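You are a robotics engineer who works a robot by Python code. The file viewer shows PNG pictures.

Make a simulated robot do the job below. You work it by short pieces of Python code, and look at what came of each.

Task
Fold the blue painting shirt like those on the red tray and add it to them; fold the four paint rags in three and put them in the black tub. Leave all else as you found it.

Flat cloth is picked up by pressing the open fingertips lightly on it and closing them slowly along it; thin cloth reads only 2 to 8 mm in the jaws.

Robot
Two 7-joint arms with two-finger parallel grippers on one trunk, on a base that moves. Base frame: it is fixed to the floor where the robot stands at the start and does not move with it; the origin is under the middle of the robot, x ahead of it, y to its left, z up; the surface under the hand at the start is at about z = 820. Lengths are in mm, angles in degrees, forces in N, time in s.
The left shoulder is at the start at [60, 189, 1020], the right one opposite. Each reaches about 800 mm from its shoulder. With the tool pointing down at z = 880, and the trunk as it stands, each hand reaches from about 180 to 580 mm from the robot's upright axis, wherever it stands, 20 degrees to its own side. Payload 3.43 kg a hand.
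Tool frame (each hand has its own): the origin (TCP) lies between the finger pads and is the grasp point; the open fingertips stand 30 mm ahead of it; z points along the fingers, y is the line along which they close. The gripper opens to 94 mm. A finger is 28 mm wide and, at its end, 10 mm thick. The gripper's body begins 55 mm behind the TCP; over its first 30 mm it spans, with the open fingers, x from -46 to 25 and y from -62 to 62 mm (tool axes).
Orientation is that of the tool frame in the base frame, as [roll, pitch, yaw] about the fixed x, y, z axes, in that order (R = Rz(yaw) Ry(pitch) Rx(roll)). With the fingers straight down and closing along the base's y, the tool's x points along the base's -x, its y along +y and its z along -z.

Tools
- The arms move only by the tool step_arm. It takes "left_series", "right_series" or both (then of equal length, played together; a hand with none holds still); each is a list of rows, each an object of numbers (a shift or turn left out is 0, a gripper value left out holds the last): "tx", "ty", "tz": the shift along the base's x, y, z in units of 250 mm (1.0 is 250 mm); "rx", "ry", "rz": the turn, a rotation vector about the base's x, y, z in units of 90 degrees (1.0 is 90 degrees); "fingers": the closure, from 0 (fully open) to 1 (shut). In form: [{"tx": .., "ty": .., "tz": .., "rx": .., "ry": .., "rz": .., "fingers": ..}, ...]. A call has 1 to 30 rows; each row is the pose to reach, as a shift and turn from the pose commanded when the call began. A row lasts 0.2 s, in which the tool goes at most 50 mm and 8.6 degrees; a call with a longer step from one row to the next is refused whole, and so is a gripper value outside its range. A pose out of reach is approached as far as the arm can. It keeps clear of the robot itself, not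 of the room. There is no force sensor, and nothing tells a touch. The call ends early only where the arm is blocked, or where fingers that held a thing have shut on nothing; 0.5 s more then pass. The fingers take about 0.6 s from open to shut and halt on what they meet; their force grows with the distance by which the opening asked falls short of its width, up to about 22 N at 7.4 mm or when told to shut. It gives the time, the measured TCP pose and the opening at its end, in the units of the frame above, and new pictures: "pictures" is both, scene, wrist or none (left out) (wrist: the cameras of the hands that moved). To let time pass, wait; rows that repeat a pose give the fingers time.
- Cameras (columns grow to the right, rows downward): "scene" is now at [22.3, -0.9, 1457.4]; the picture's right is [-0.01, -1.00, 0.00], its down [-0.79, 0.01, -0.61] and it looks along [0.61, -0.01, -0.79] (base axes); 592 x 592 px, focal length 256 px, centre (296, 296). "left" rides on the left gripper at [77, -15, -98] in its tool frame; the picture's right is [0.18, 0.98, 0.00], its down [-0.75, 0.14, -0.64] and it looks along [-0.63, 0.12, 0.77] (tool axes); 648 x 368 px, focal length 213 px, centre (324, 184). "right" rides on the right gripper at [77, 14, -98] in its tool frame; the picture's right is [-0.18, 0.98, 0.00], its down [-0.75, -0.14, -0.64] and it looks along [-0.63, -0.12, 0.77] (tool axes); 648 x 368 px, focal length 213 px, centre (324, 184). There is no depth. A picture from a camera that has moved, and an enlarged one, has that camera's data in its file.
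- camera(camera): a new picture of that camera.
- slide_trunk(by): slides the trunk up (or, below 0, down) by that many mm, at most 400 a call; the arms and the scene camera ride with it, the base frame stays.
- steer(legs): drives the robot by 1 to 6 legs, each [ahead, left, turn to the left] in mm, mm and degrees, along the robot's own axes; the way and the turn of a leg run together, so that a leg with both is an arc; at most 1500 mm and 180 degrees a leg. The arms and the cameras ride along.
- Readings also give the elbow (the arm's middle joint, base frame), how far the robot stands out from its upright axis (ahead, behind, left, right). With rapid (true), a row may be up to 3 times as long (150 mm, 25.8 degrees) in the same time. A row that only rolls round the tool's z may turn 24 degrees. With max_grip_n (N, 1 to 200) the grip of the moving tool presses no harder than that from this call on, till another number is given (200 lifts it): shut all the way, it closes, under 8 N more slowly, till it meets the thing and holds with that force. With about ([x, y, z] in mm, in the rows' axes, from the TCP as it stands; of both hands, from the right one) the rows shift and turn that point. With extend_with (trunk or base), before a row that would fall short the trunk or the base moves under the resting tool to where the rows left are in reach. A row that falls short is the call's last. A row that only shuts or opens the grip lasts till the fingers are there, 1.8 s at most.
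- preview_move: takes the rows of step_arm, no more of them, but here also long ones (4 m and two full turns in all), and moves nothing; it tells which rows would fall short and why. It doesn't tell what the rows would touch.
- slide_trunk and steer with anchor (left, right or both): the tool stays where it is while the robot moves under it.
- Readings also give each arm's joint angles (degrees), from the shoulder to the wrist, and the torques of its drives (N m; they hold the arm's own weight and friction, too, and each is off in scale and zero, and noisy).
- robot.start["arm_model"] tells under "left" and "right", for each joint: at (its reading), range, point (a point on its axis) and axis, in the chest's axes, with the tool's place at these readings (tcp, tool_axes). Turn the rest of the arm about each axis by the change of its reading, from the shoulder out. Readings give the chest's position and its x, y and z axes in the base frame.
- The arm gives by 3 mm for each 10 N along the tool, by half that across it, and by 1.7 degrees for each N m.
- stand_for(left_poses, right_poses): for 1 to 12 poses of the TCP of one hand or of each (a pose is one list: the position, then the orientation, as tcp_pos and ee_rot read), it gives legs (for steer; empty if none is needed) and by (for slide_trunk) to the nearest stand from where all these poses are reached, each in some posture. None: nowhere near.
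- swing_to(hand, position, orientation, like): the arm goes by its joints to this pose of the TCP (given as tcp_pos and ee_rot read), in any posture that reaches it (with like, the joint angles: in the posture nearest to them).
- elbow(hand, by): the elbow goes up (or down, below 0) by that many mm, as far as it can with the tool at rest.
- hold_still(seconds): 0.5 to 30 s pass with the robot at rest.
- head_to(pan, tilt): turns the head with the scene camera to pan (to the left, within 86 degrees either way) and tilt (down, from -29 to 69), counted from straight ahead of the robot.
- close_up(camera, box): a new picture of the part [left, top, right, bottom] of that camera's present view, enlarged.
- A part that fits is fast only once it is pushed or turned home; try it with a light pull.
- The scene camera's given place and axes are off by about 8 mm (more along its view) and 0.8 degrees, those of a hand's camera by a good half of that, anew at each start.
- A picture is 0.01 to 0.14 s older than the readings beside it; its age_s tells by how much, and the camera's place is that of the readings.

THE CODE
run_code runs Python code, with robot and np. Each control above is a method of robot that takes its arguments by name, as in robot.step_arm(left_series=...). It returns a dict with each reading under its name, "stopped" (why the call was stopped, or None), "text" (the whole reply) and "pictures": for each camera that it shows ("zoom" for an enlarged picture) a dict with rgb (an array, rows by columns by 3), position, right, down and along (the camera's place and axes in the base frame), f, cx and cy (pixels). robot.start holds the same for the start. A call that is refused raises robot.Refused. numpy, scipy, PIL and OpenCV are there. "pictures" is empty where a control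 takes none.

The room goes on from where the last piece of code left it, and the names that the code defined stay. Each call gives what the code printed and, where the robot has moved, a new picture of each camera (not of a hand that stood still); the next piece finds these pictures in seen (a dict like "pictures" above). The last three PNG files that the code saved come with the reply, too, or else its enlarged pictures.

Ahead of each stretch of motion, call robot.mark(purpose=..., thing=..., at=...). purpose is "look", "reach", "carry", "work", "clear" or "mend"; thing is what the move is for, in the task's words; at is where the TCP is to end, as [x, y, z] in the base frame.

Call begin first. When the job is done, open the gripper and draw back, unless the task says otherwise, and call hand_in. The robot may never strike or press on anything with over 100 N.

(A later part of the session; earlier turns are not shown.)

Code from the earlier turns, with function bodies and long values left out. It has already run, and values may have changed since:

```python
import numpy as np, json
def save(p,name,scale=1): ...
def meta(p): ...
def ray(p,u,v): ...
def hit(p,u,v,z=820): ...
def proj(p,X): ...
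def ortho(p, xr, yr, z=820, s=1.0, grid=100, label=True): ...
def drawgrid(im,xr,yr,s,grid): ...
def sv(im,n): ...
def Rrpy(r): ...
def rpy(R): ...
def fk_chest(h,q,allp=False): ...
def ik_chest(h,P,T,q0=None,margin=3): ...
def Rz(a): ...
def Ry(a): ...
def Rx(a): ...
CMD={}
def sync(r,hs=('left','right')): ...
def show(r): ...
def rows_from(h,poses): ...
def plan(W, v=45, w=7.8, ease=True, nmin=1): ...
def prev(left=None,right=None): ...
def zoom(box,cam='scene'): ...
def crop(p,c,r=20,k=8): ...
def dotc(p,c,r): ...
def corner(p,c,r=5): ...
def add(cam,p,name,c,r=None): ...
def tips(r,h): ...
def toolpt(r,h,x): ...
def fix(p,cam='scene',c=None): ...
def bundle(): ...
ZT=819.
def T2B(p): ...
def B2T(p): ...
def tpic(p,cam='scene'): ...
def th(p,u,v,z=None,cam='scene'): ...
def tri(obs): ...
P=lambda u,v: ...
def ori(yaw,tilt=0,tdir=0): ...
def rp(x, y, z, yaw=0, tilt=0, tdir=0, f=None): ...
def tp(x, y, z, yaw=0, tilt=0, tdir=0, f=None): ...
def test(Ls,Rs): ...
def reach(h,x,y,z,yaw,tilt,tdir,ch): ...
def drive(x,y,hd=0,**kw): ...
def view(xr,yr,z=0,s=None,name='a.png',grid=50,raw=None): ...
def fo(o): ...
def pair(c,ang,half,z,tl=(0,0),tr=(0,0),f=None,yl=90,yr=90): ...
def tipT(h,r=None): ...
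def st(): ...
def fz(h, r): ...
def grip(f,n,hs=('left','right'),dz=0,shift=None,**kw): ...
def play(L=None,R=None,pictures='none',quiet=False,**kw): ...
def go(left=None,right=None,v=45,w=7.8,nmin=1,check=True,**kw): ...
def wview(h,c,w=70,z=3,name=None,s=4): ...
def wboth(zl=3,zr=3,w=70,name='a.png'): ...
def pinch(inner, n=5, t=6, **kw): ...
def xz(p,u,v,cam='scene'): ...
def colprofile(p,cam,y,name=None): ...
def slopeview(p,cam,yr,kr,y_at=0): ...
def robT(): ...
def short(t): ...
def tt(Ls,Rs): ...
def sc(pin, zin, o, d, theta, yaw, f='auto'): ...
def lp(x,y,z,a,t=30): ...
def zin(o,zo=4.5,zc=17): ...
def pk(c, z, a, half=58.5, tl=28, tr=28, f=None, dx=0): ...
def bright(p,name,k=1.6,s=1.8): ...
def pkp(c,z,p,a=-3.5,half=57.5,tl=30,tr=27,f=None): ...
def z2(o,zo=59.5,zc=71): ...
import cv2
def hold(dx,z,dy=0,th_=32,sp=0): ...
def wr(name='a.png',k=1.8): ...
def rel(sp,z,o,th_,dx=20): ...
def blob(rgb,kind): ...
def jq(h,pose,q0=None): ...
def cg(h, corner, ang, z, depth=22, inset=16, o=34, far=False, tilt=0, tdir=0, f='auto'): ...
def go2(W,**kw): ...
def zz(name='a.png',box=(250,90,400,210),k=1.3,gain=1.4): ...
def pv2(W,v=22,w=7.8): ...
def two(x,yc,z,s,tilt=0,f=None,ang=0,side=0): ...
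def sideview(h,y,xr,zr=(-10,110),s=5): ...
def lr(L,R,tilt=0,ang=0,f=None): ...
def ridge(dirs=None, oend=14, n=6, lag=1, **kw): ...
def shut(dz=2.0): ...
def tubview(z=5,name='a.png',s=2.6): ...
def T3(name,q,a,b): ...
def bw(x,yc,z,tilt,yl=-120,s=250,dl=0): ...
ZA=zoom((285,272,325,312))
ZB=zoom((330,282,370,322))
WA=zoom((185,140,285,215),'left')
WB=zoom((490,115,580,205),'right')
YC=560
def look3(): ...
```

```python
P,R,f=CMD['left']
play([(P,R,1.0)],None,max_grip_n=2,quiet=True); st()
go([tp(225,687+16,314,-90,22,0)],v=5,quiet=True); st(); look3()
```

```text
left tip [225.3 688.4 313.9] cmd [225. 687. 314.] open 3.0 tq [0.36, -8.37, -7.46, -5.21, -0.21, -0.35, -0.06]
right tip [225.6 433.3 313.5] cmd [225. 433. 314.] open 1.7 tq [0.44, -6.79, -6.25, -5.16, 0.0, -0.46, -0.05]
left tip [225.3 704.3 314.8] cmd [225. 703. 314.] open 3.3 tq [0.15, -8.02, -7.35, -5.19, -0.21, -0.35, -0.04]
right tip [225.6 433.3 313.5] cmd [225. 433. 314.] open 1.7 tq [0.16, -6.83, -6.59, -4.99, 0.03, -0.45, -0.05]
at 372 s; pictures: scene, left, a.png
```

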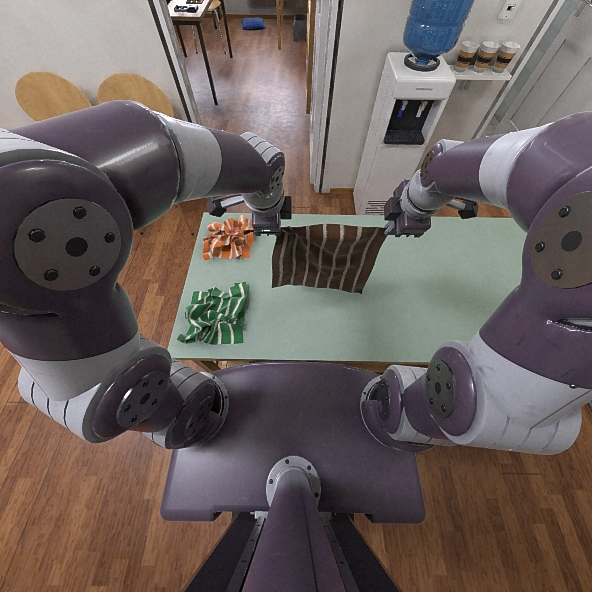

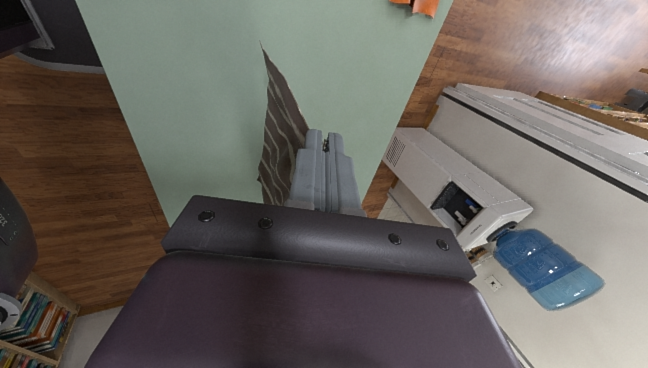

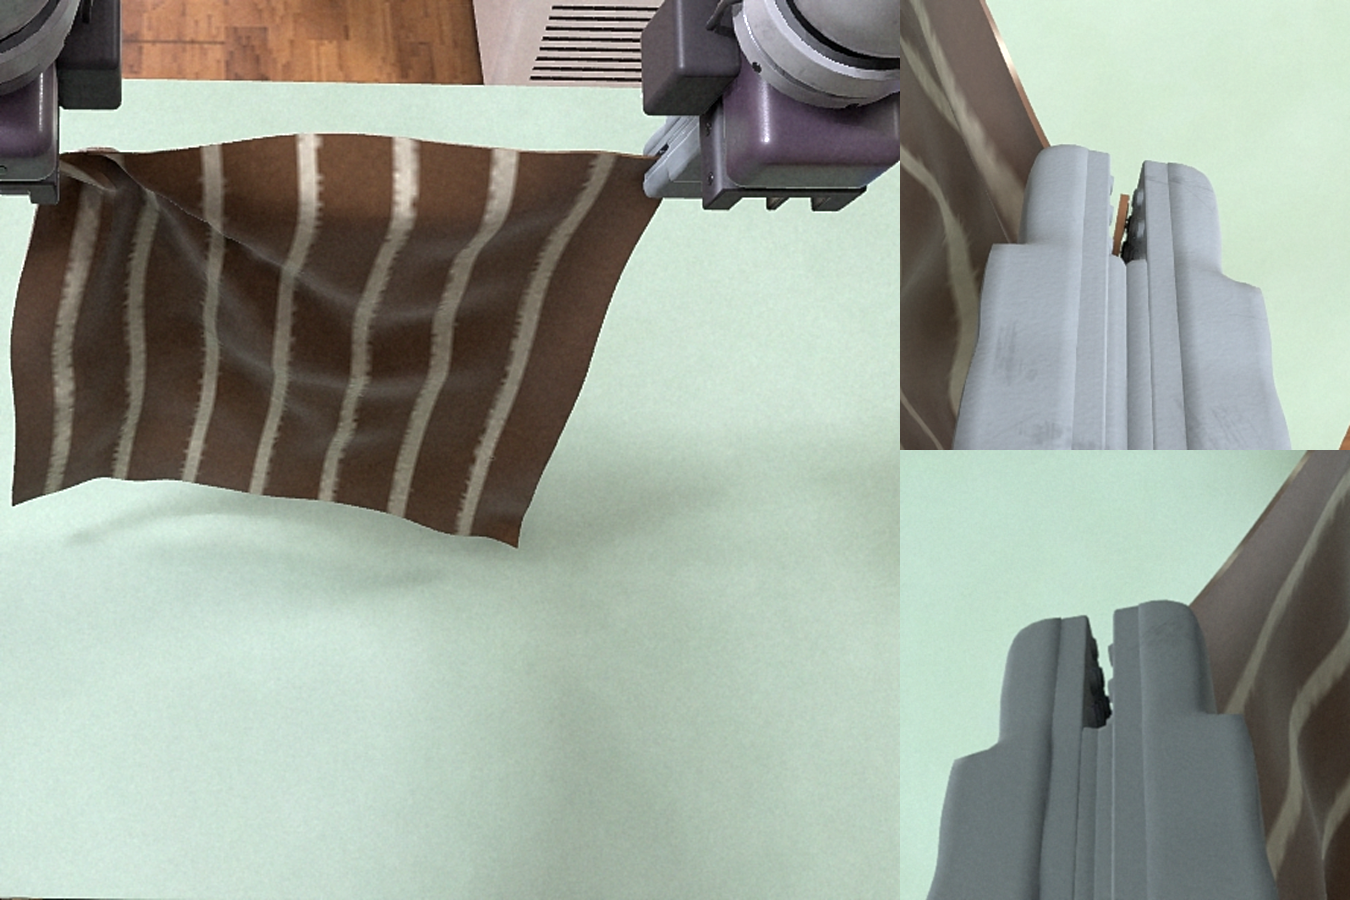

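```python
go([tp(225,687+30,314,-90,22,0)],v=5,quiet=True); st(); look3()
```

```text
left tip [225.1 718.1 314.4] cmd [225. 717. 314.] open 3.0 tq [0.97, -7.82, -7.11, -4.91, -0.44, -0.12, -0.04]
right tip [225.7 433.7 313.5] cmd [225. 433. 314.] open 1.7 tq [0.88, -6.62, -6.49, -5.09, -0.18, -0.48, -0.07]
at 374 s; pictures: scene, left, a.png
```

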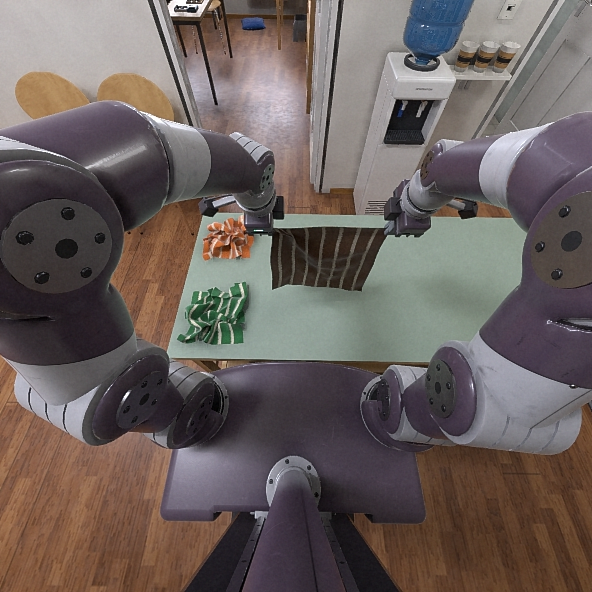

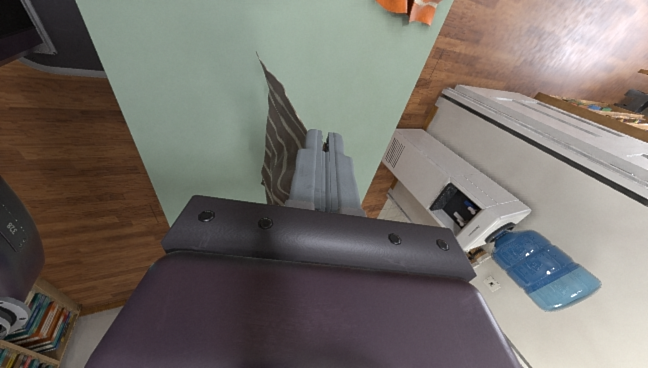

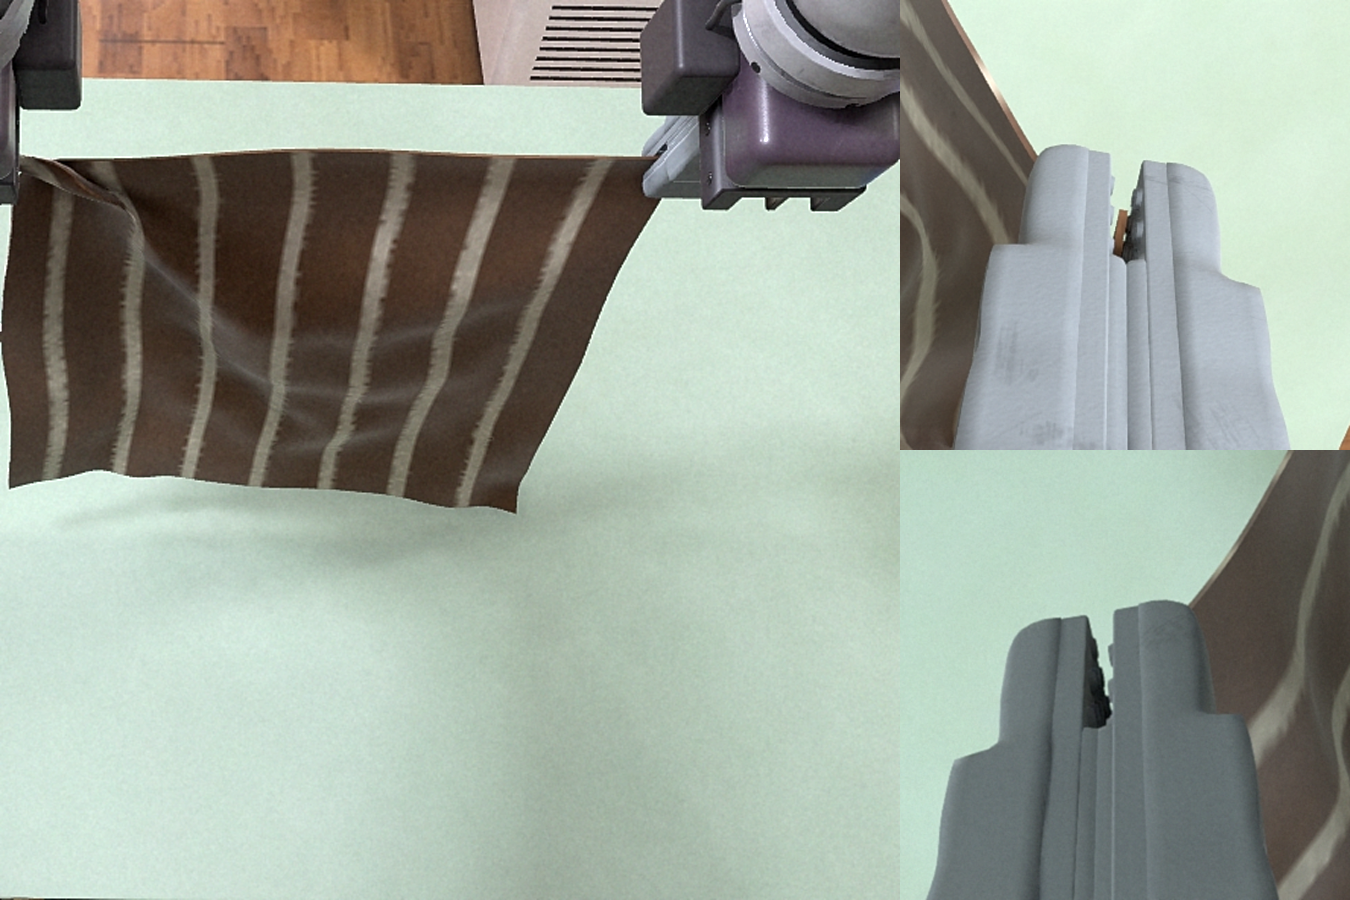

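```python
YC=575
robot.mark(purpose='work',thing='brown paint rag',at=T2B([345,YC,ZT+92]).tolist())
go2([two(165,YC,320,281,21),two(122,YC,314,281,20)],v=22,quiet=True,max_grip_n=200)
go2([two(150,YC,284,281,19),two(250,YC,186,281,12),two(345,YC,92,281,6)],v=26); st()
Z=view((80,440),(YC-220,YC+220),3,name='a.png',raw='b.png')
def wtop(xr,yl,yr,z=3,name='c.png',s=2.6,w=100):
    A=[]
    for h,y in (('left',yl),('right',yr)):
        q=tpic(robot.camera(camera=h)['pictures'][h],h)
        A.append(np.clip(ortho(q,xr,(y-w,y+w),z=ZT+z,s=s,grid=25)*1.25,0,255).astype(np.uint8))
    m=min(a.shape[0] for a in A); sv(np.hstack([a[:m] for a in A]),name)
wtop((110,410),YC+110,YC-110)
```

```text
t 380.6 stop None | base [242.7, 613.6, -9.8] chest z 1160.8
  left [797.1, 589.9, 940.6] [173.7, -0.1, 80.4] open 2.3 q [-14.1, 47.2, 11.9, 78.2, -2.8, 36.6, -73.4]
  right [749.8, 312.3, 940.0] [-174.0, 0.3, -99.7] open 1.7 q [2.7, 45.7, 11.6, 82.2, 1.0, 34.3, -93.7]
left tip [345.6 715.9  91.8] cmd [345.  715.5  92. ] open 2.3 tq [0.79, -15.71, -9.72, -4.27, -0.09, -0.06, -0.1]
right tip [345.6 434.4  91.2] cmd [345.  434.5  92. ] open 1.7 tq [0.51, -15.03, -8.89, -4.15, -0.06, 0.01, -0.02]
at 381 s; pictures: scene, right, left, a.png, b.png, c.png
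```

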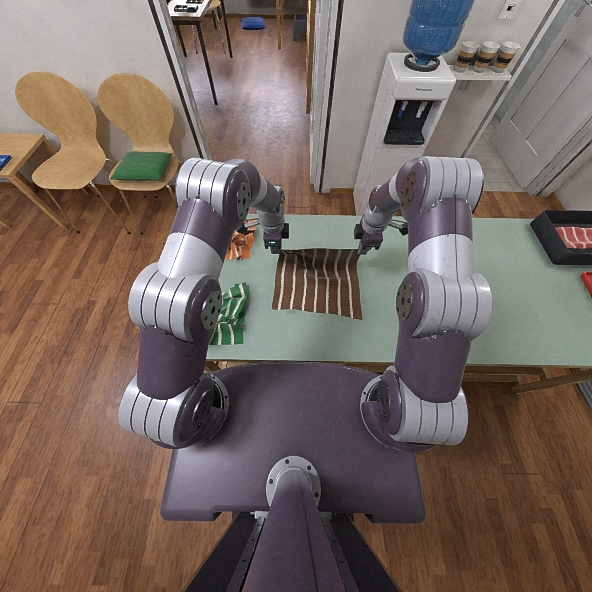

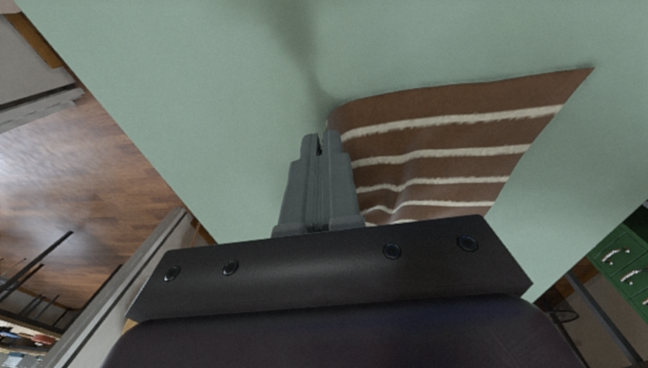

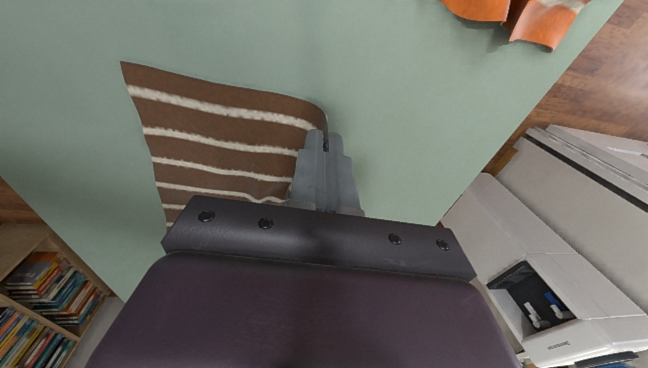

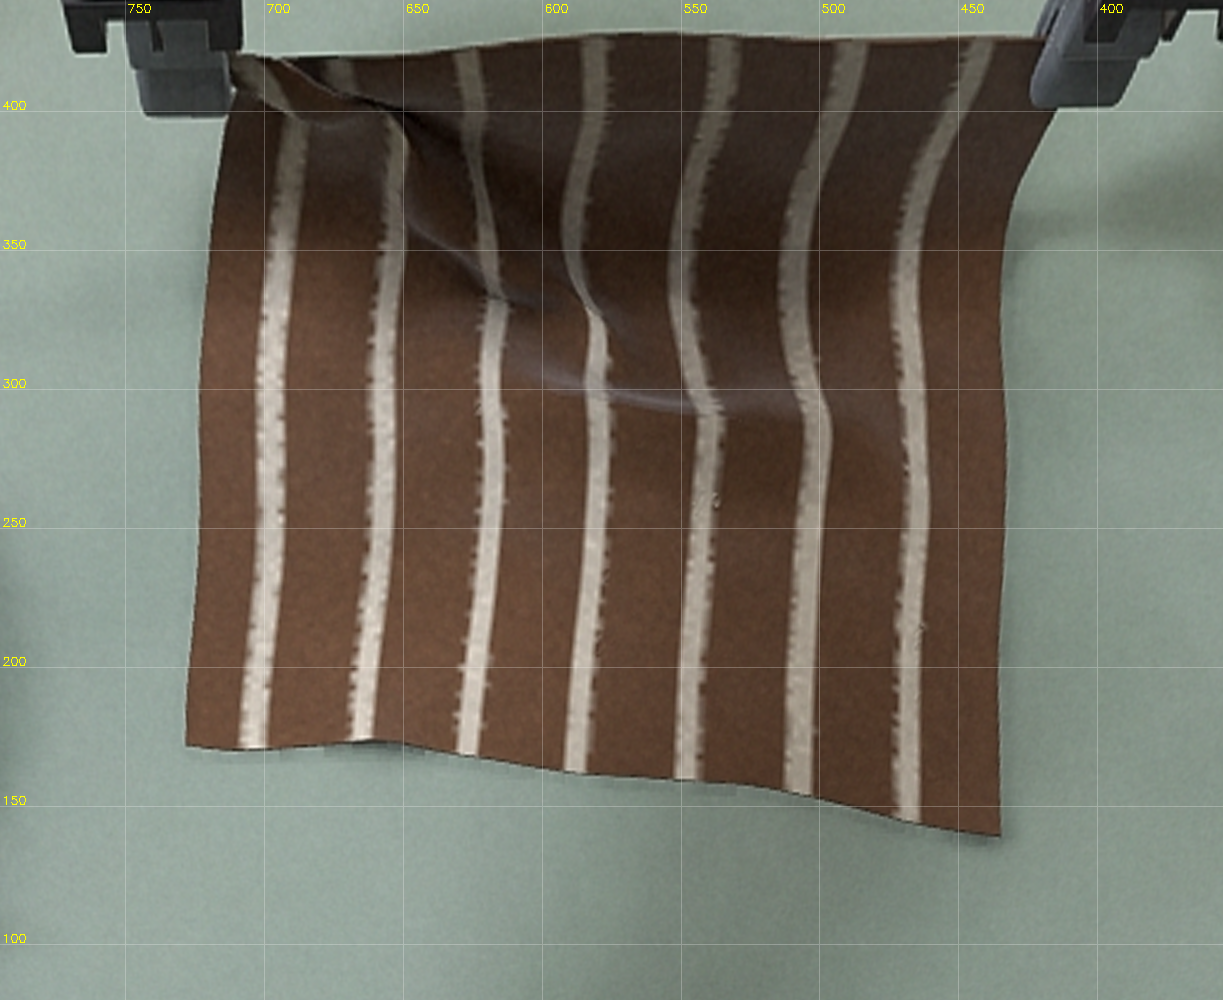

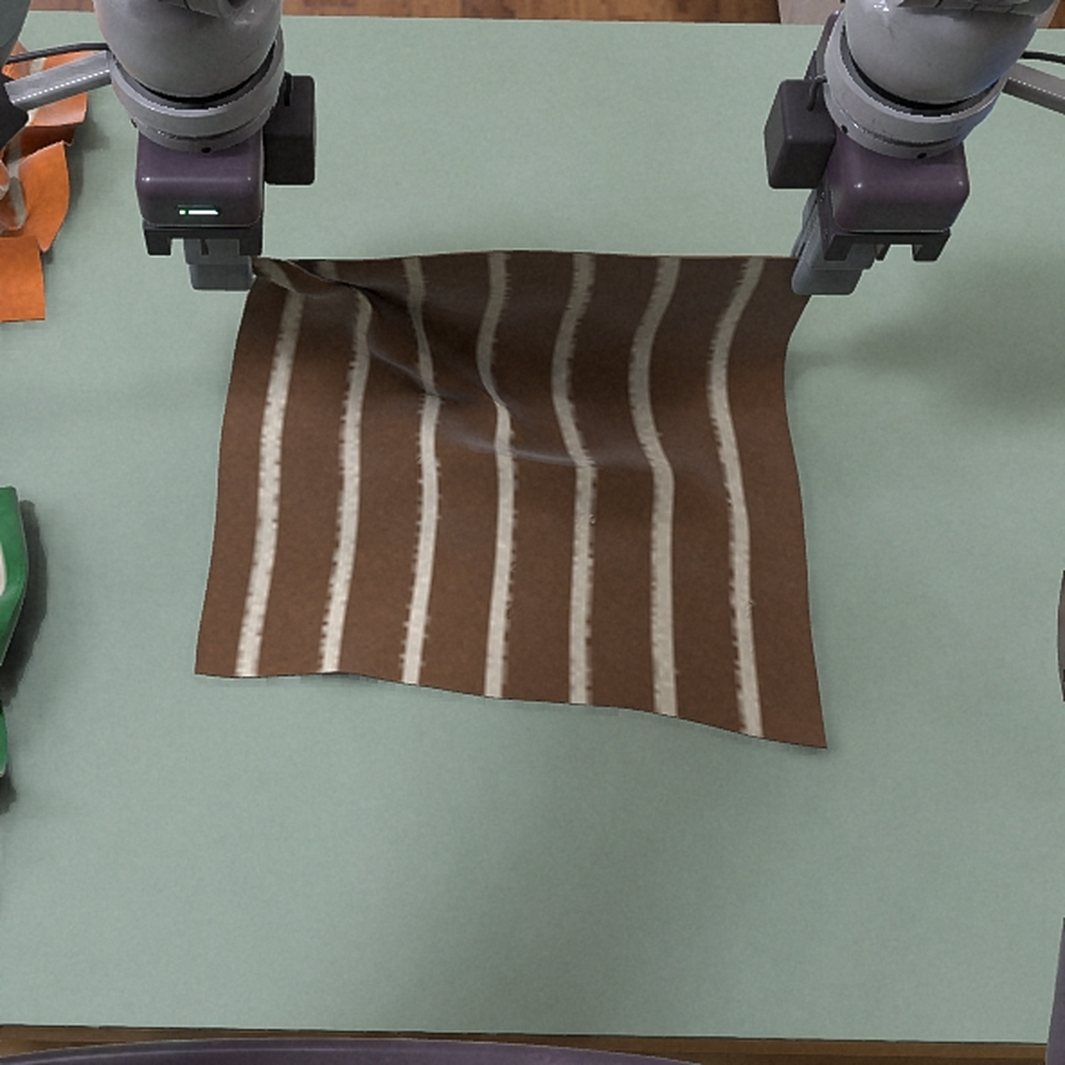

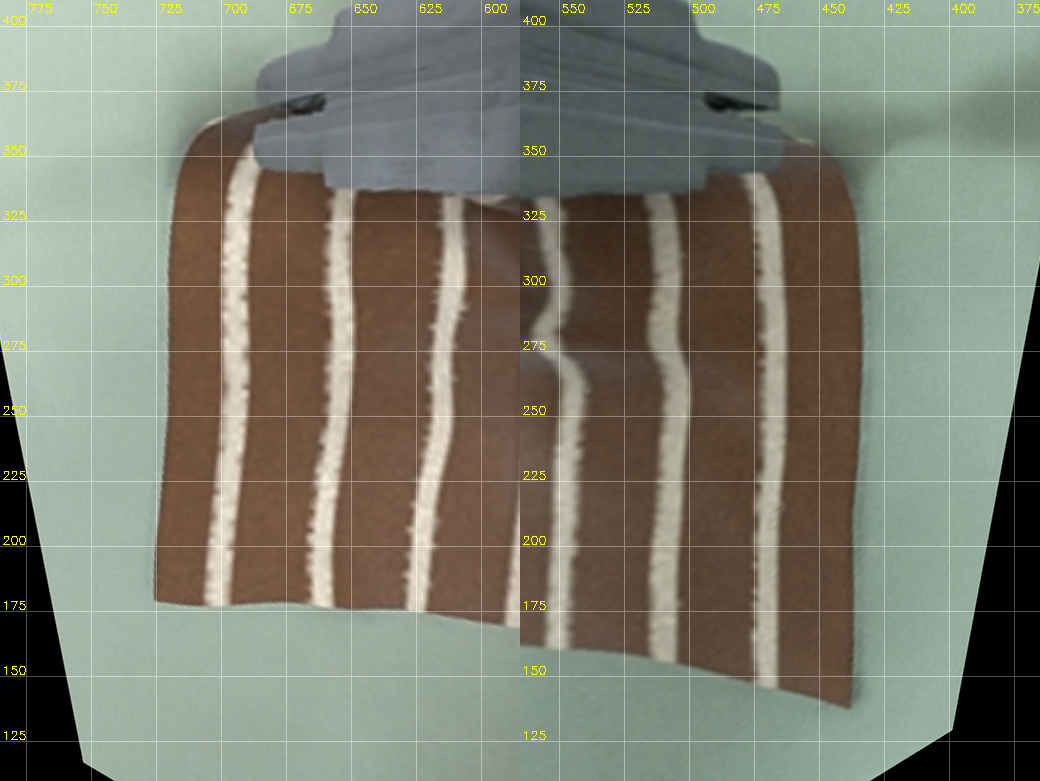

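```python
robot.mark(purpose='work',thing='brown paint rag',at=T2B([298,YC,ZT+14]).tolist())
go2([lr((368,714,71),(336,435,101),6,-3)],v=12,quiet=True)
go2([lr((365,714,52),(330,435,80),9,-3),lr((345,715,28),(298,436,42),14,-3),lr((328,716,13),(268,437,13),16,-3)],v=18); st()
Z=view((80,440),(YC-220,YC+220),6,name='a.png',raw='b.png')
wr('c.png')
```

```text
t 384.6 stop None | base [242.7, 613.6, -9.8] chest z 1160.8
  left [774.6, 594.9, 861.0] [163.9, 0.2, 77.3] open 2.3 q [-15.3, 46.5, 24.5, 83.8, -19.3, 9.9, -58.8]
  right [669.4, 330.5, 860.0] [-164.1, 0.1, -102.4] open 1.7 q [2.4, 39.2, 27.5, 101.1, -1.4, -3.8, -88.5]
left tip [327.6 716.5  13.2] cmd [328. 716.  13.] open 2.3 tq [1.62, -14.39, -8.01, -2.93, -0.17, -0.08, -0.07]
right tip [268.4 438.3  12.1] cmd [268. 437.  13.] open 1.7 tq [1.55, -12.53, -7.24, -2.14, 0.01, -0.1, -0.01]
at 385 s; pictures: scene, right, left, a.png, b.png, c.png
```

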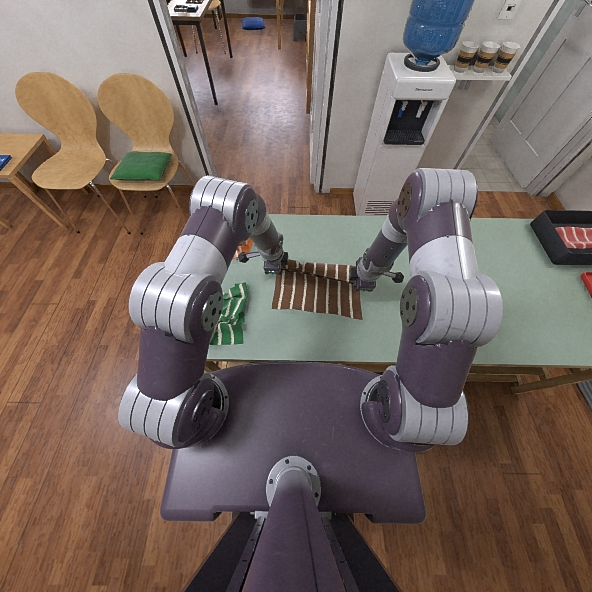

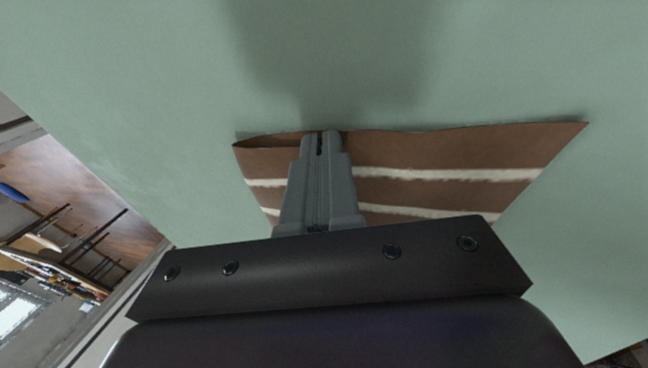

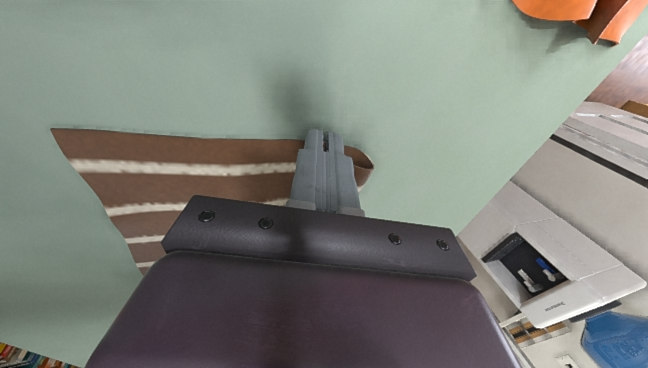

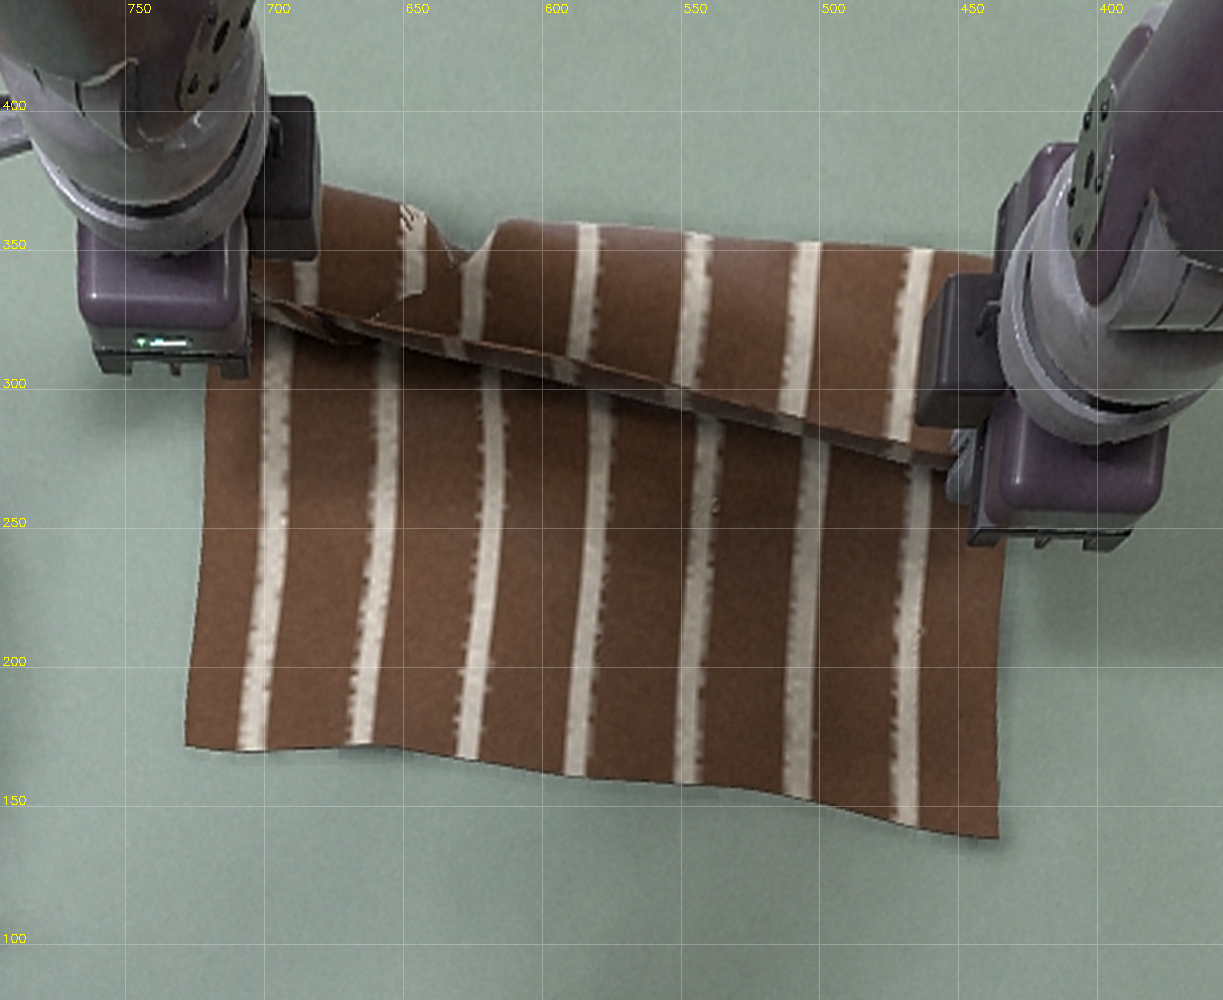

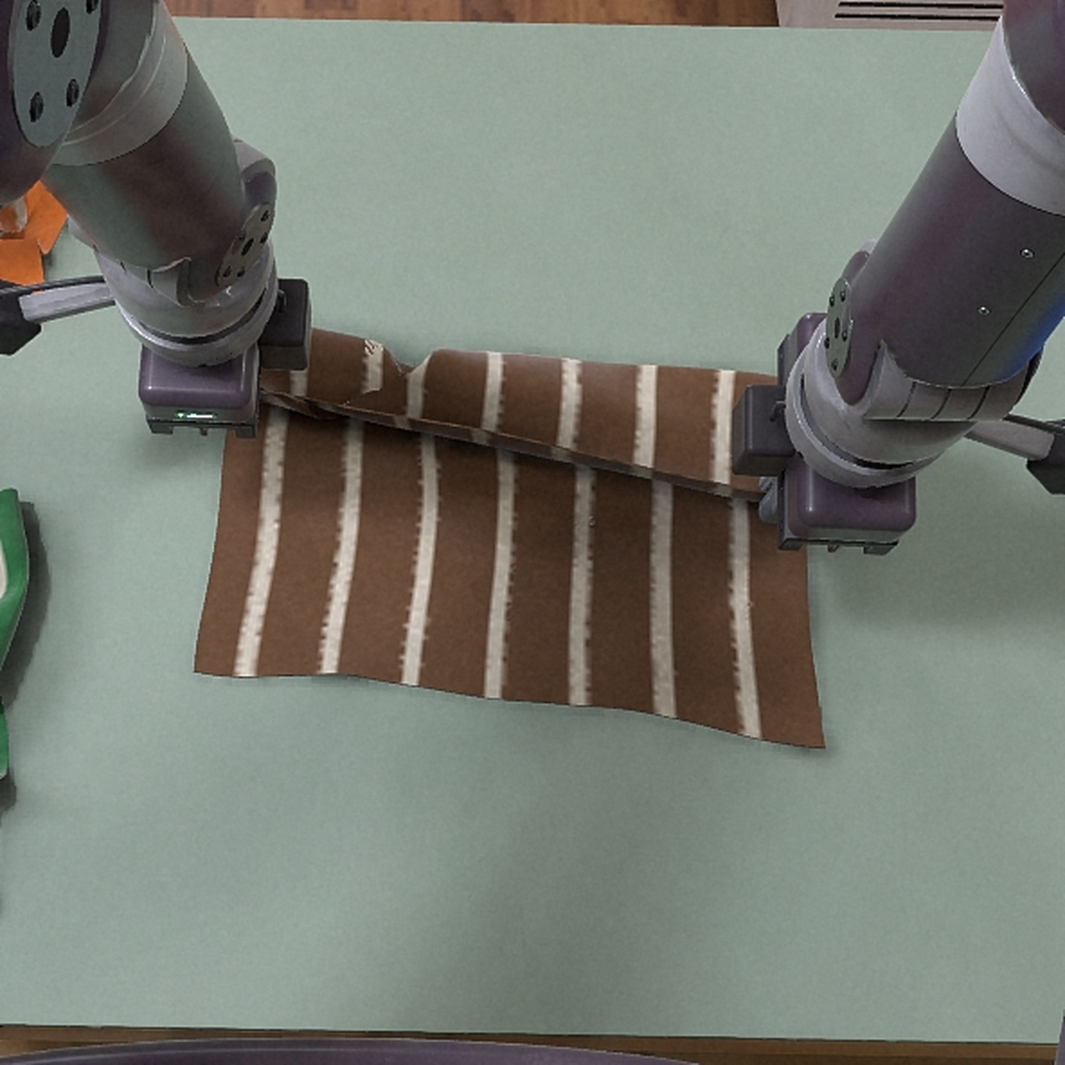

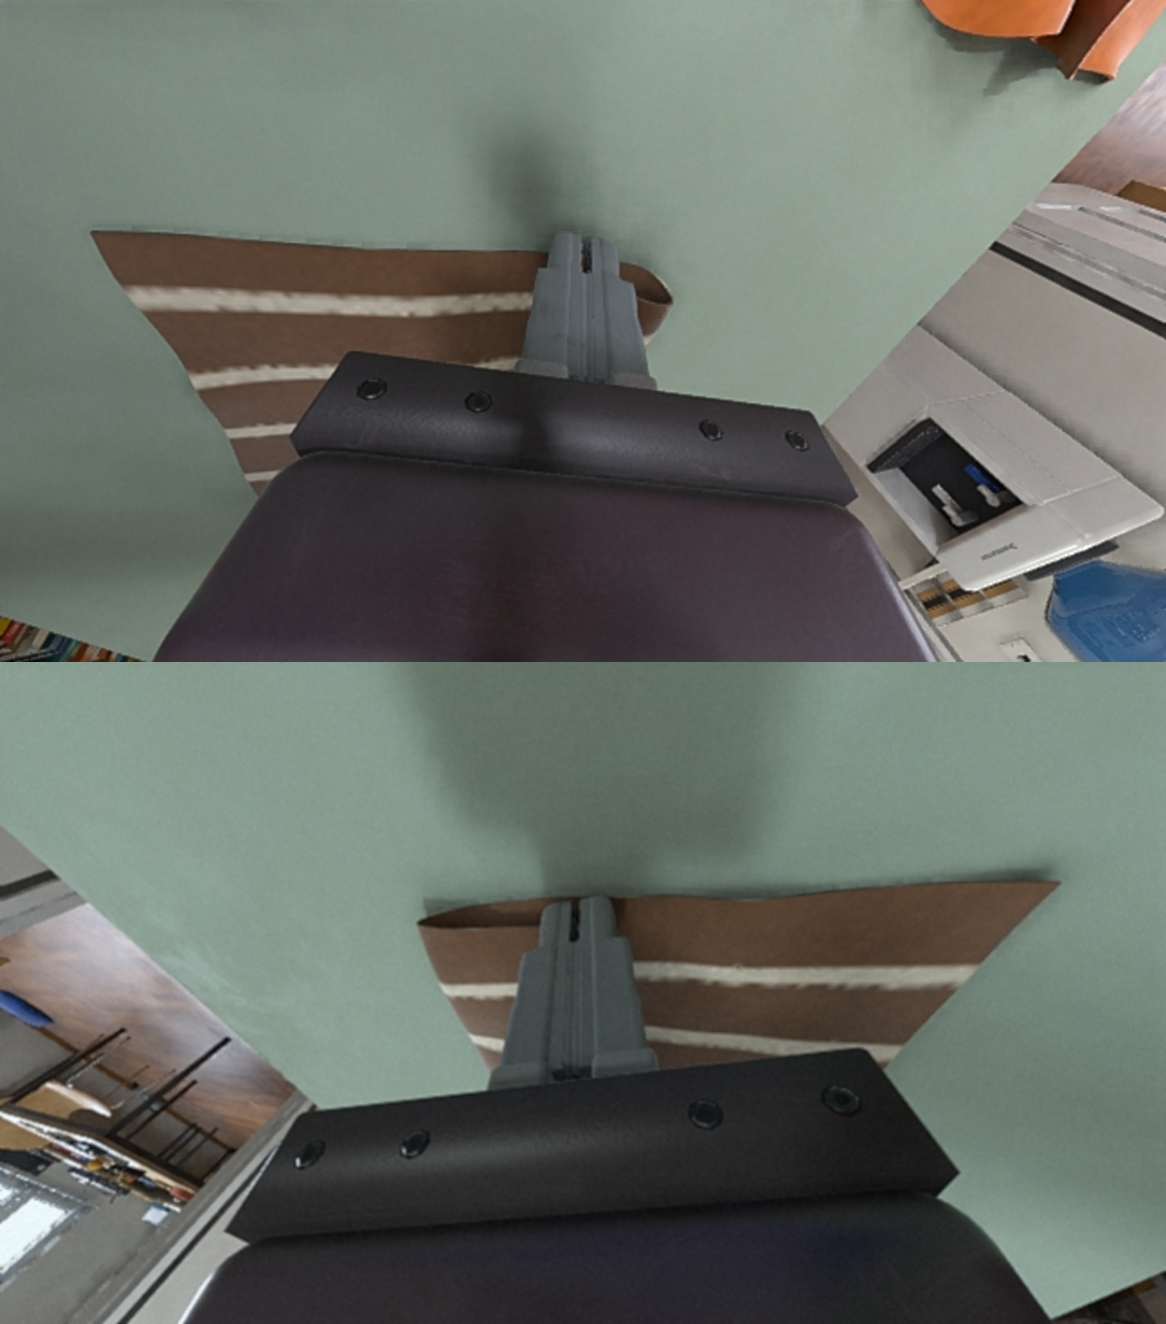

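```python
robot.mark(purpose='clear',thing='brown paint rag',at=T2B([270,YC,ZT+16]).tolist())
go2([lr((322,716,13),(264,439,13),12,-3,fo(22)),lr((286,712,14),(244,442,14),4,-3,fo(22))],v=10,quiet=True)
FL,FR=(373,718),(346,437); FA=-5.5
robot.mark(purpose='reach',thing='brown paint rag',at=cg('left',FL,FA,3,26,19,36,True)[0].tolist())
go([tp(292,712,45,-94,f=fo(30)),cg('left',FL,FA,40,26,19,36,True)],[tp(252,442,45,86,f=fo(30)),cg('right',FR,FA,40,26,19,36,True)],v=28); st()
wboth(8,8,w=90,name='a.png')
Z=view((120,420),(YC-190,YC+190),5,name='b.png')
```

```text
t 387.7 stop None | base [242.7, 613.6, -9.8] chest z 1160.8
  left [814.7, 571.4, 888.8] [180.0, -0.2, 74.7] open 34.3 q [-14.6, 62.9, 7.5, 62.3, -0.3, 47.0, -80.5]
  right [751.0, 334.8, 888.2] [179.8, 0.2, -105.0] open 37.0 q [-0.1, 55.0, 11.7, 74.3, 0.3, 39.1, -85.0]
left tip [362.8 700.7  39.8] cmd [363.2 699.9  40. ] open 34.3 tq [0.39, -17.89, -9.78, -4.22, 0.02, -0.14, -0.09]
right tip [339.8 456.8  39.2] cmd [339.9 456.7  40. ] open 37.0 tq [0.33, -16.42, -8.72, -3.62, 0.04, -0.02, -0.05]
at 388 s; pictures: scene, right, left, a.png, b.png
```

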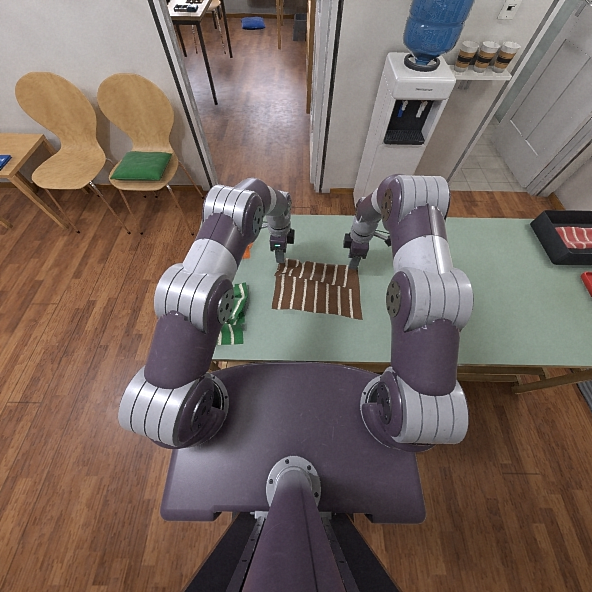

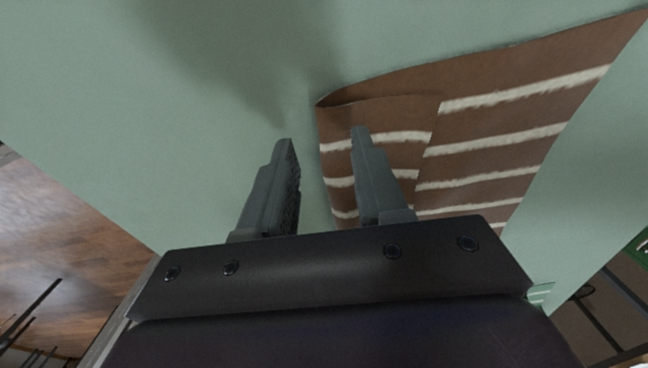

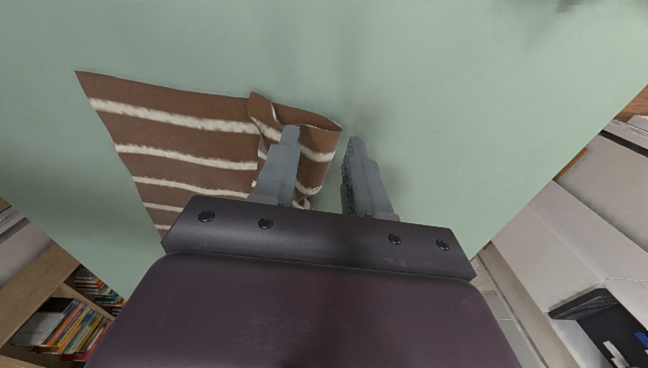

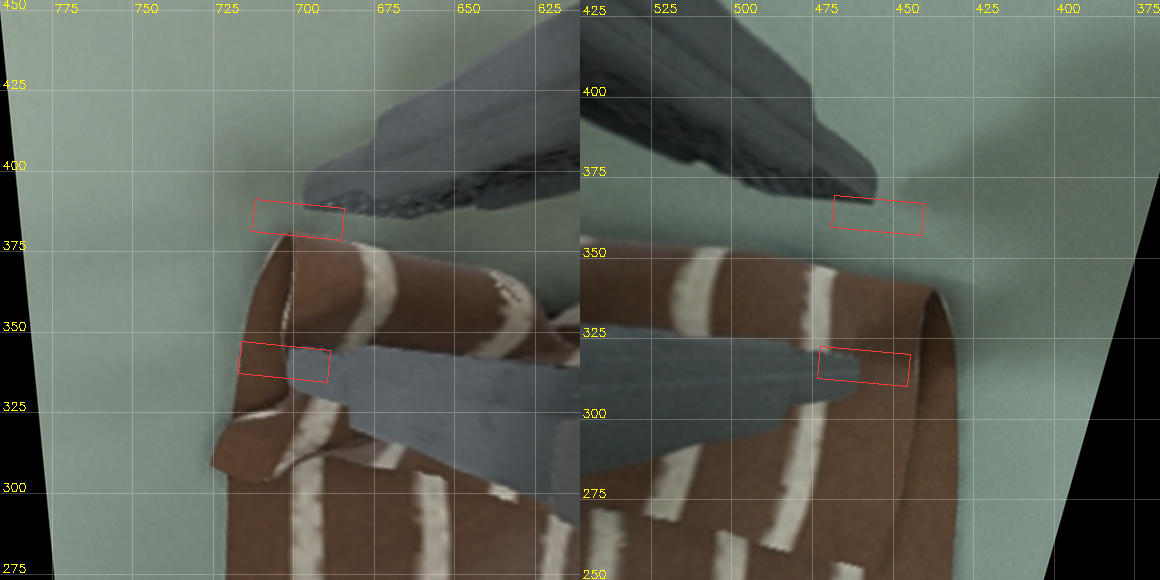

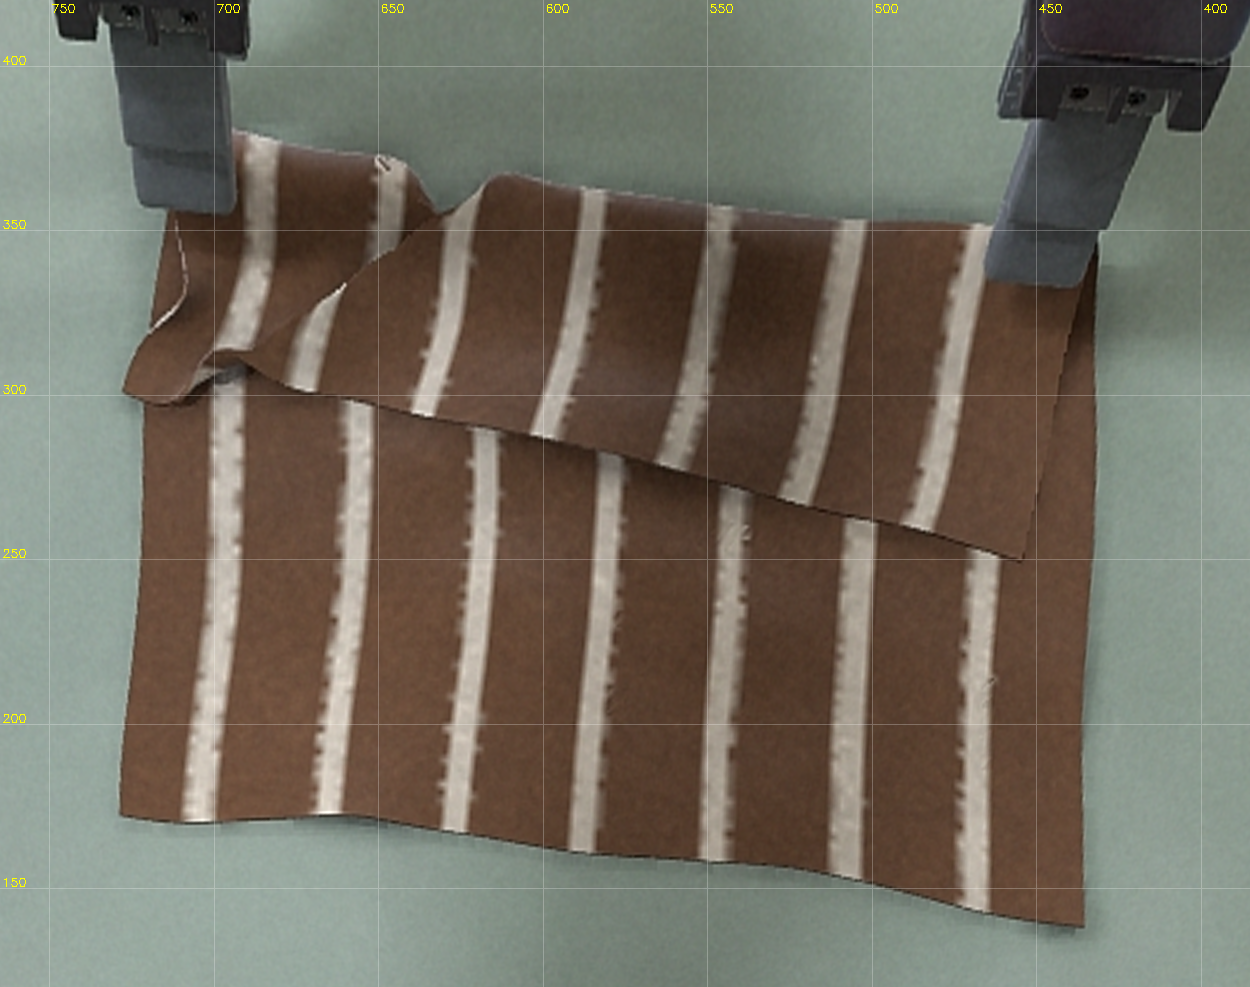

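```python
FL,FR=(377.5,707),(341,435); FA=-8
go([cg('left',FL,FA,26,26,17,38,True),cg('left',FL,FA,3.5,26,17,38,True)],[cg('right',FR,FA,26,26,18,38,True),cg('right',FR,FA,3.5,26,18,38,True)],v=14,quiet=True); st()
ridge(None,oend=13,n=4,quiet=True)
zz('a.png')
shut(); st()
```

```text
left tip [368.5 692.1   5.8] cmd [368.2 691.1   3.5] open 37.3 tq [0.35, -15.36, -8.47, -3.54, 0.06, -0.08, -0.09]
right tip [337.5 453.8   5.6] cmd [336.6 453.8   3.5] open 37.0 tq [0.31, -12.68, -6.77, -2.69, -0.01, -0.17, -0.04]
left tip [368.9 692.4   6.4] cmd [368.2 691.1   6.5] open 0.0 tq [0.6, -18.07, -9.29, -3.87, -0.03, -0.18, -0.1]
right tip [338.  453.7   6.2] cmd [336.6 453.8   6.5] open 3.3 tq [0.13, -15.87, -7.8, -2.92, 0.08, 0.02, -0.09]
at 392 s; pictures: scene, right, left, a.png
```

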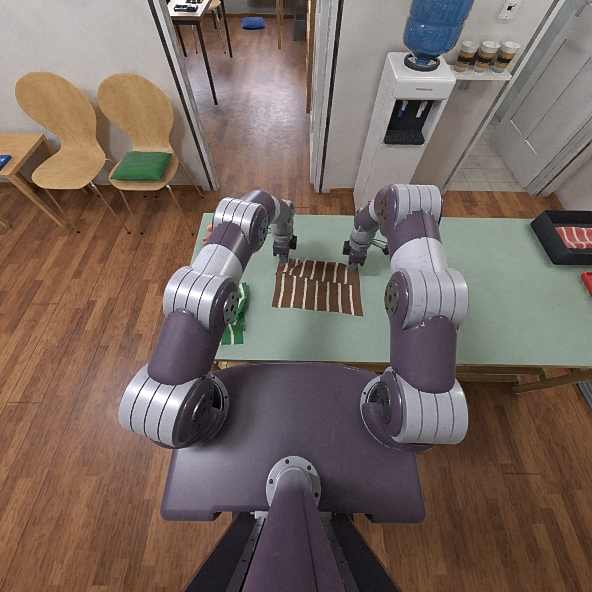

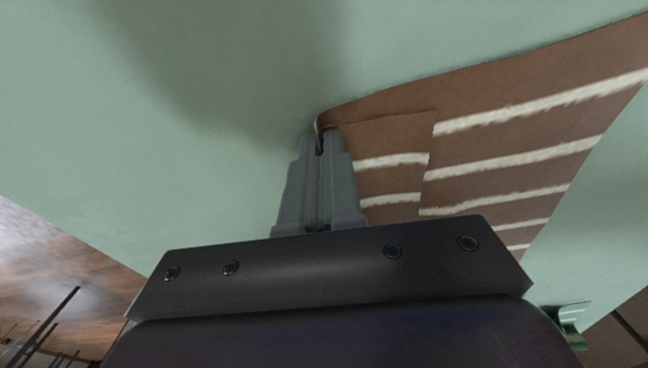

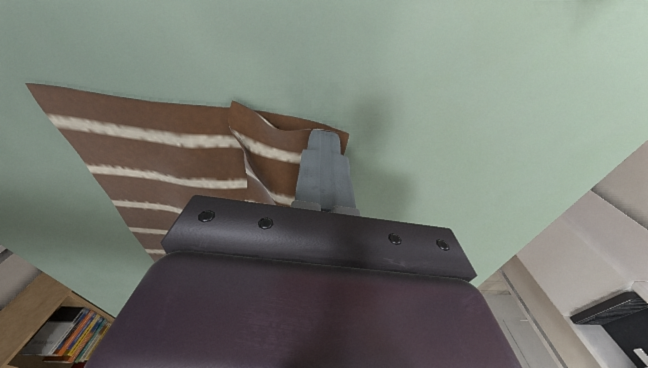

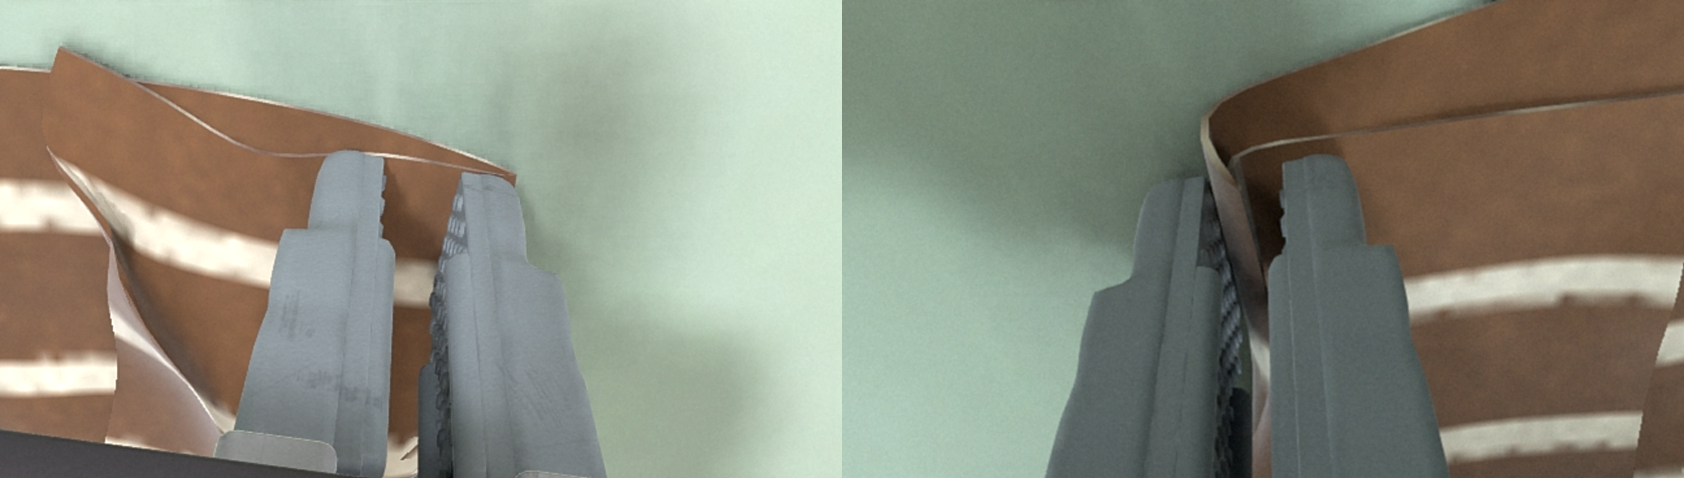

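```python
robot.mark(purpose='mend',thing='brown paint rag',at=T2B([370,690,ZT+4]).tolist())
go([tp(369,692,16,-98,f=fo(8)),tp(370,690,24,-98,f=fo(44))],v=8,quiet=True); st()
wview('left',(365,690),60,8,name='a.png',s=6)
p=zoom((270,85,400,205),'left'); sv(np.clip(cv2.resize(p['rgb'],None,fx=1.8,fy=1.8,interpolation=cv2.INTER_CUBIC)*1.3,0,255).astype(np.uint8),'b.png')
```

```text
left tip [370.6 691.1  24.1] cmd [370. 690.  24.] open 43.9 tq [0.57, -18.53, -9.72, -4.09, 0.02, -0.13, -0.11]
right tip [337.6 453.8   6.3] cmd [336.6 453.8   6.5] open 3.3 tq [0.25, -15.76, -8.08, -3.3, 0.05, 0.1, -0.03]
at 393 s; pictures: scene, left, a.png, b.png
```

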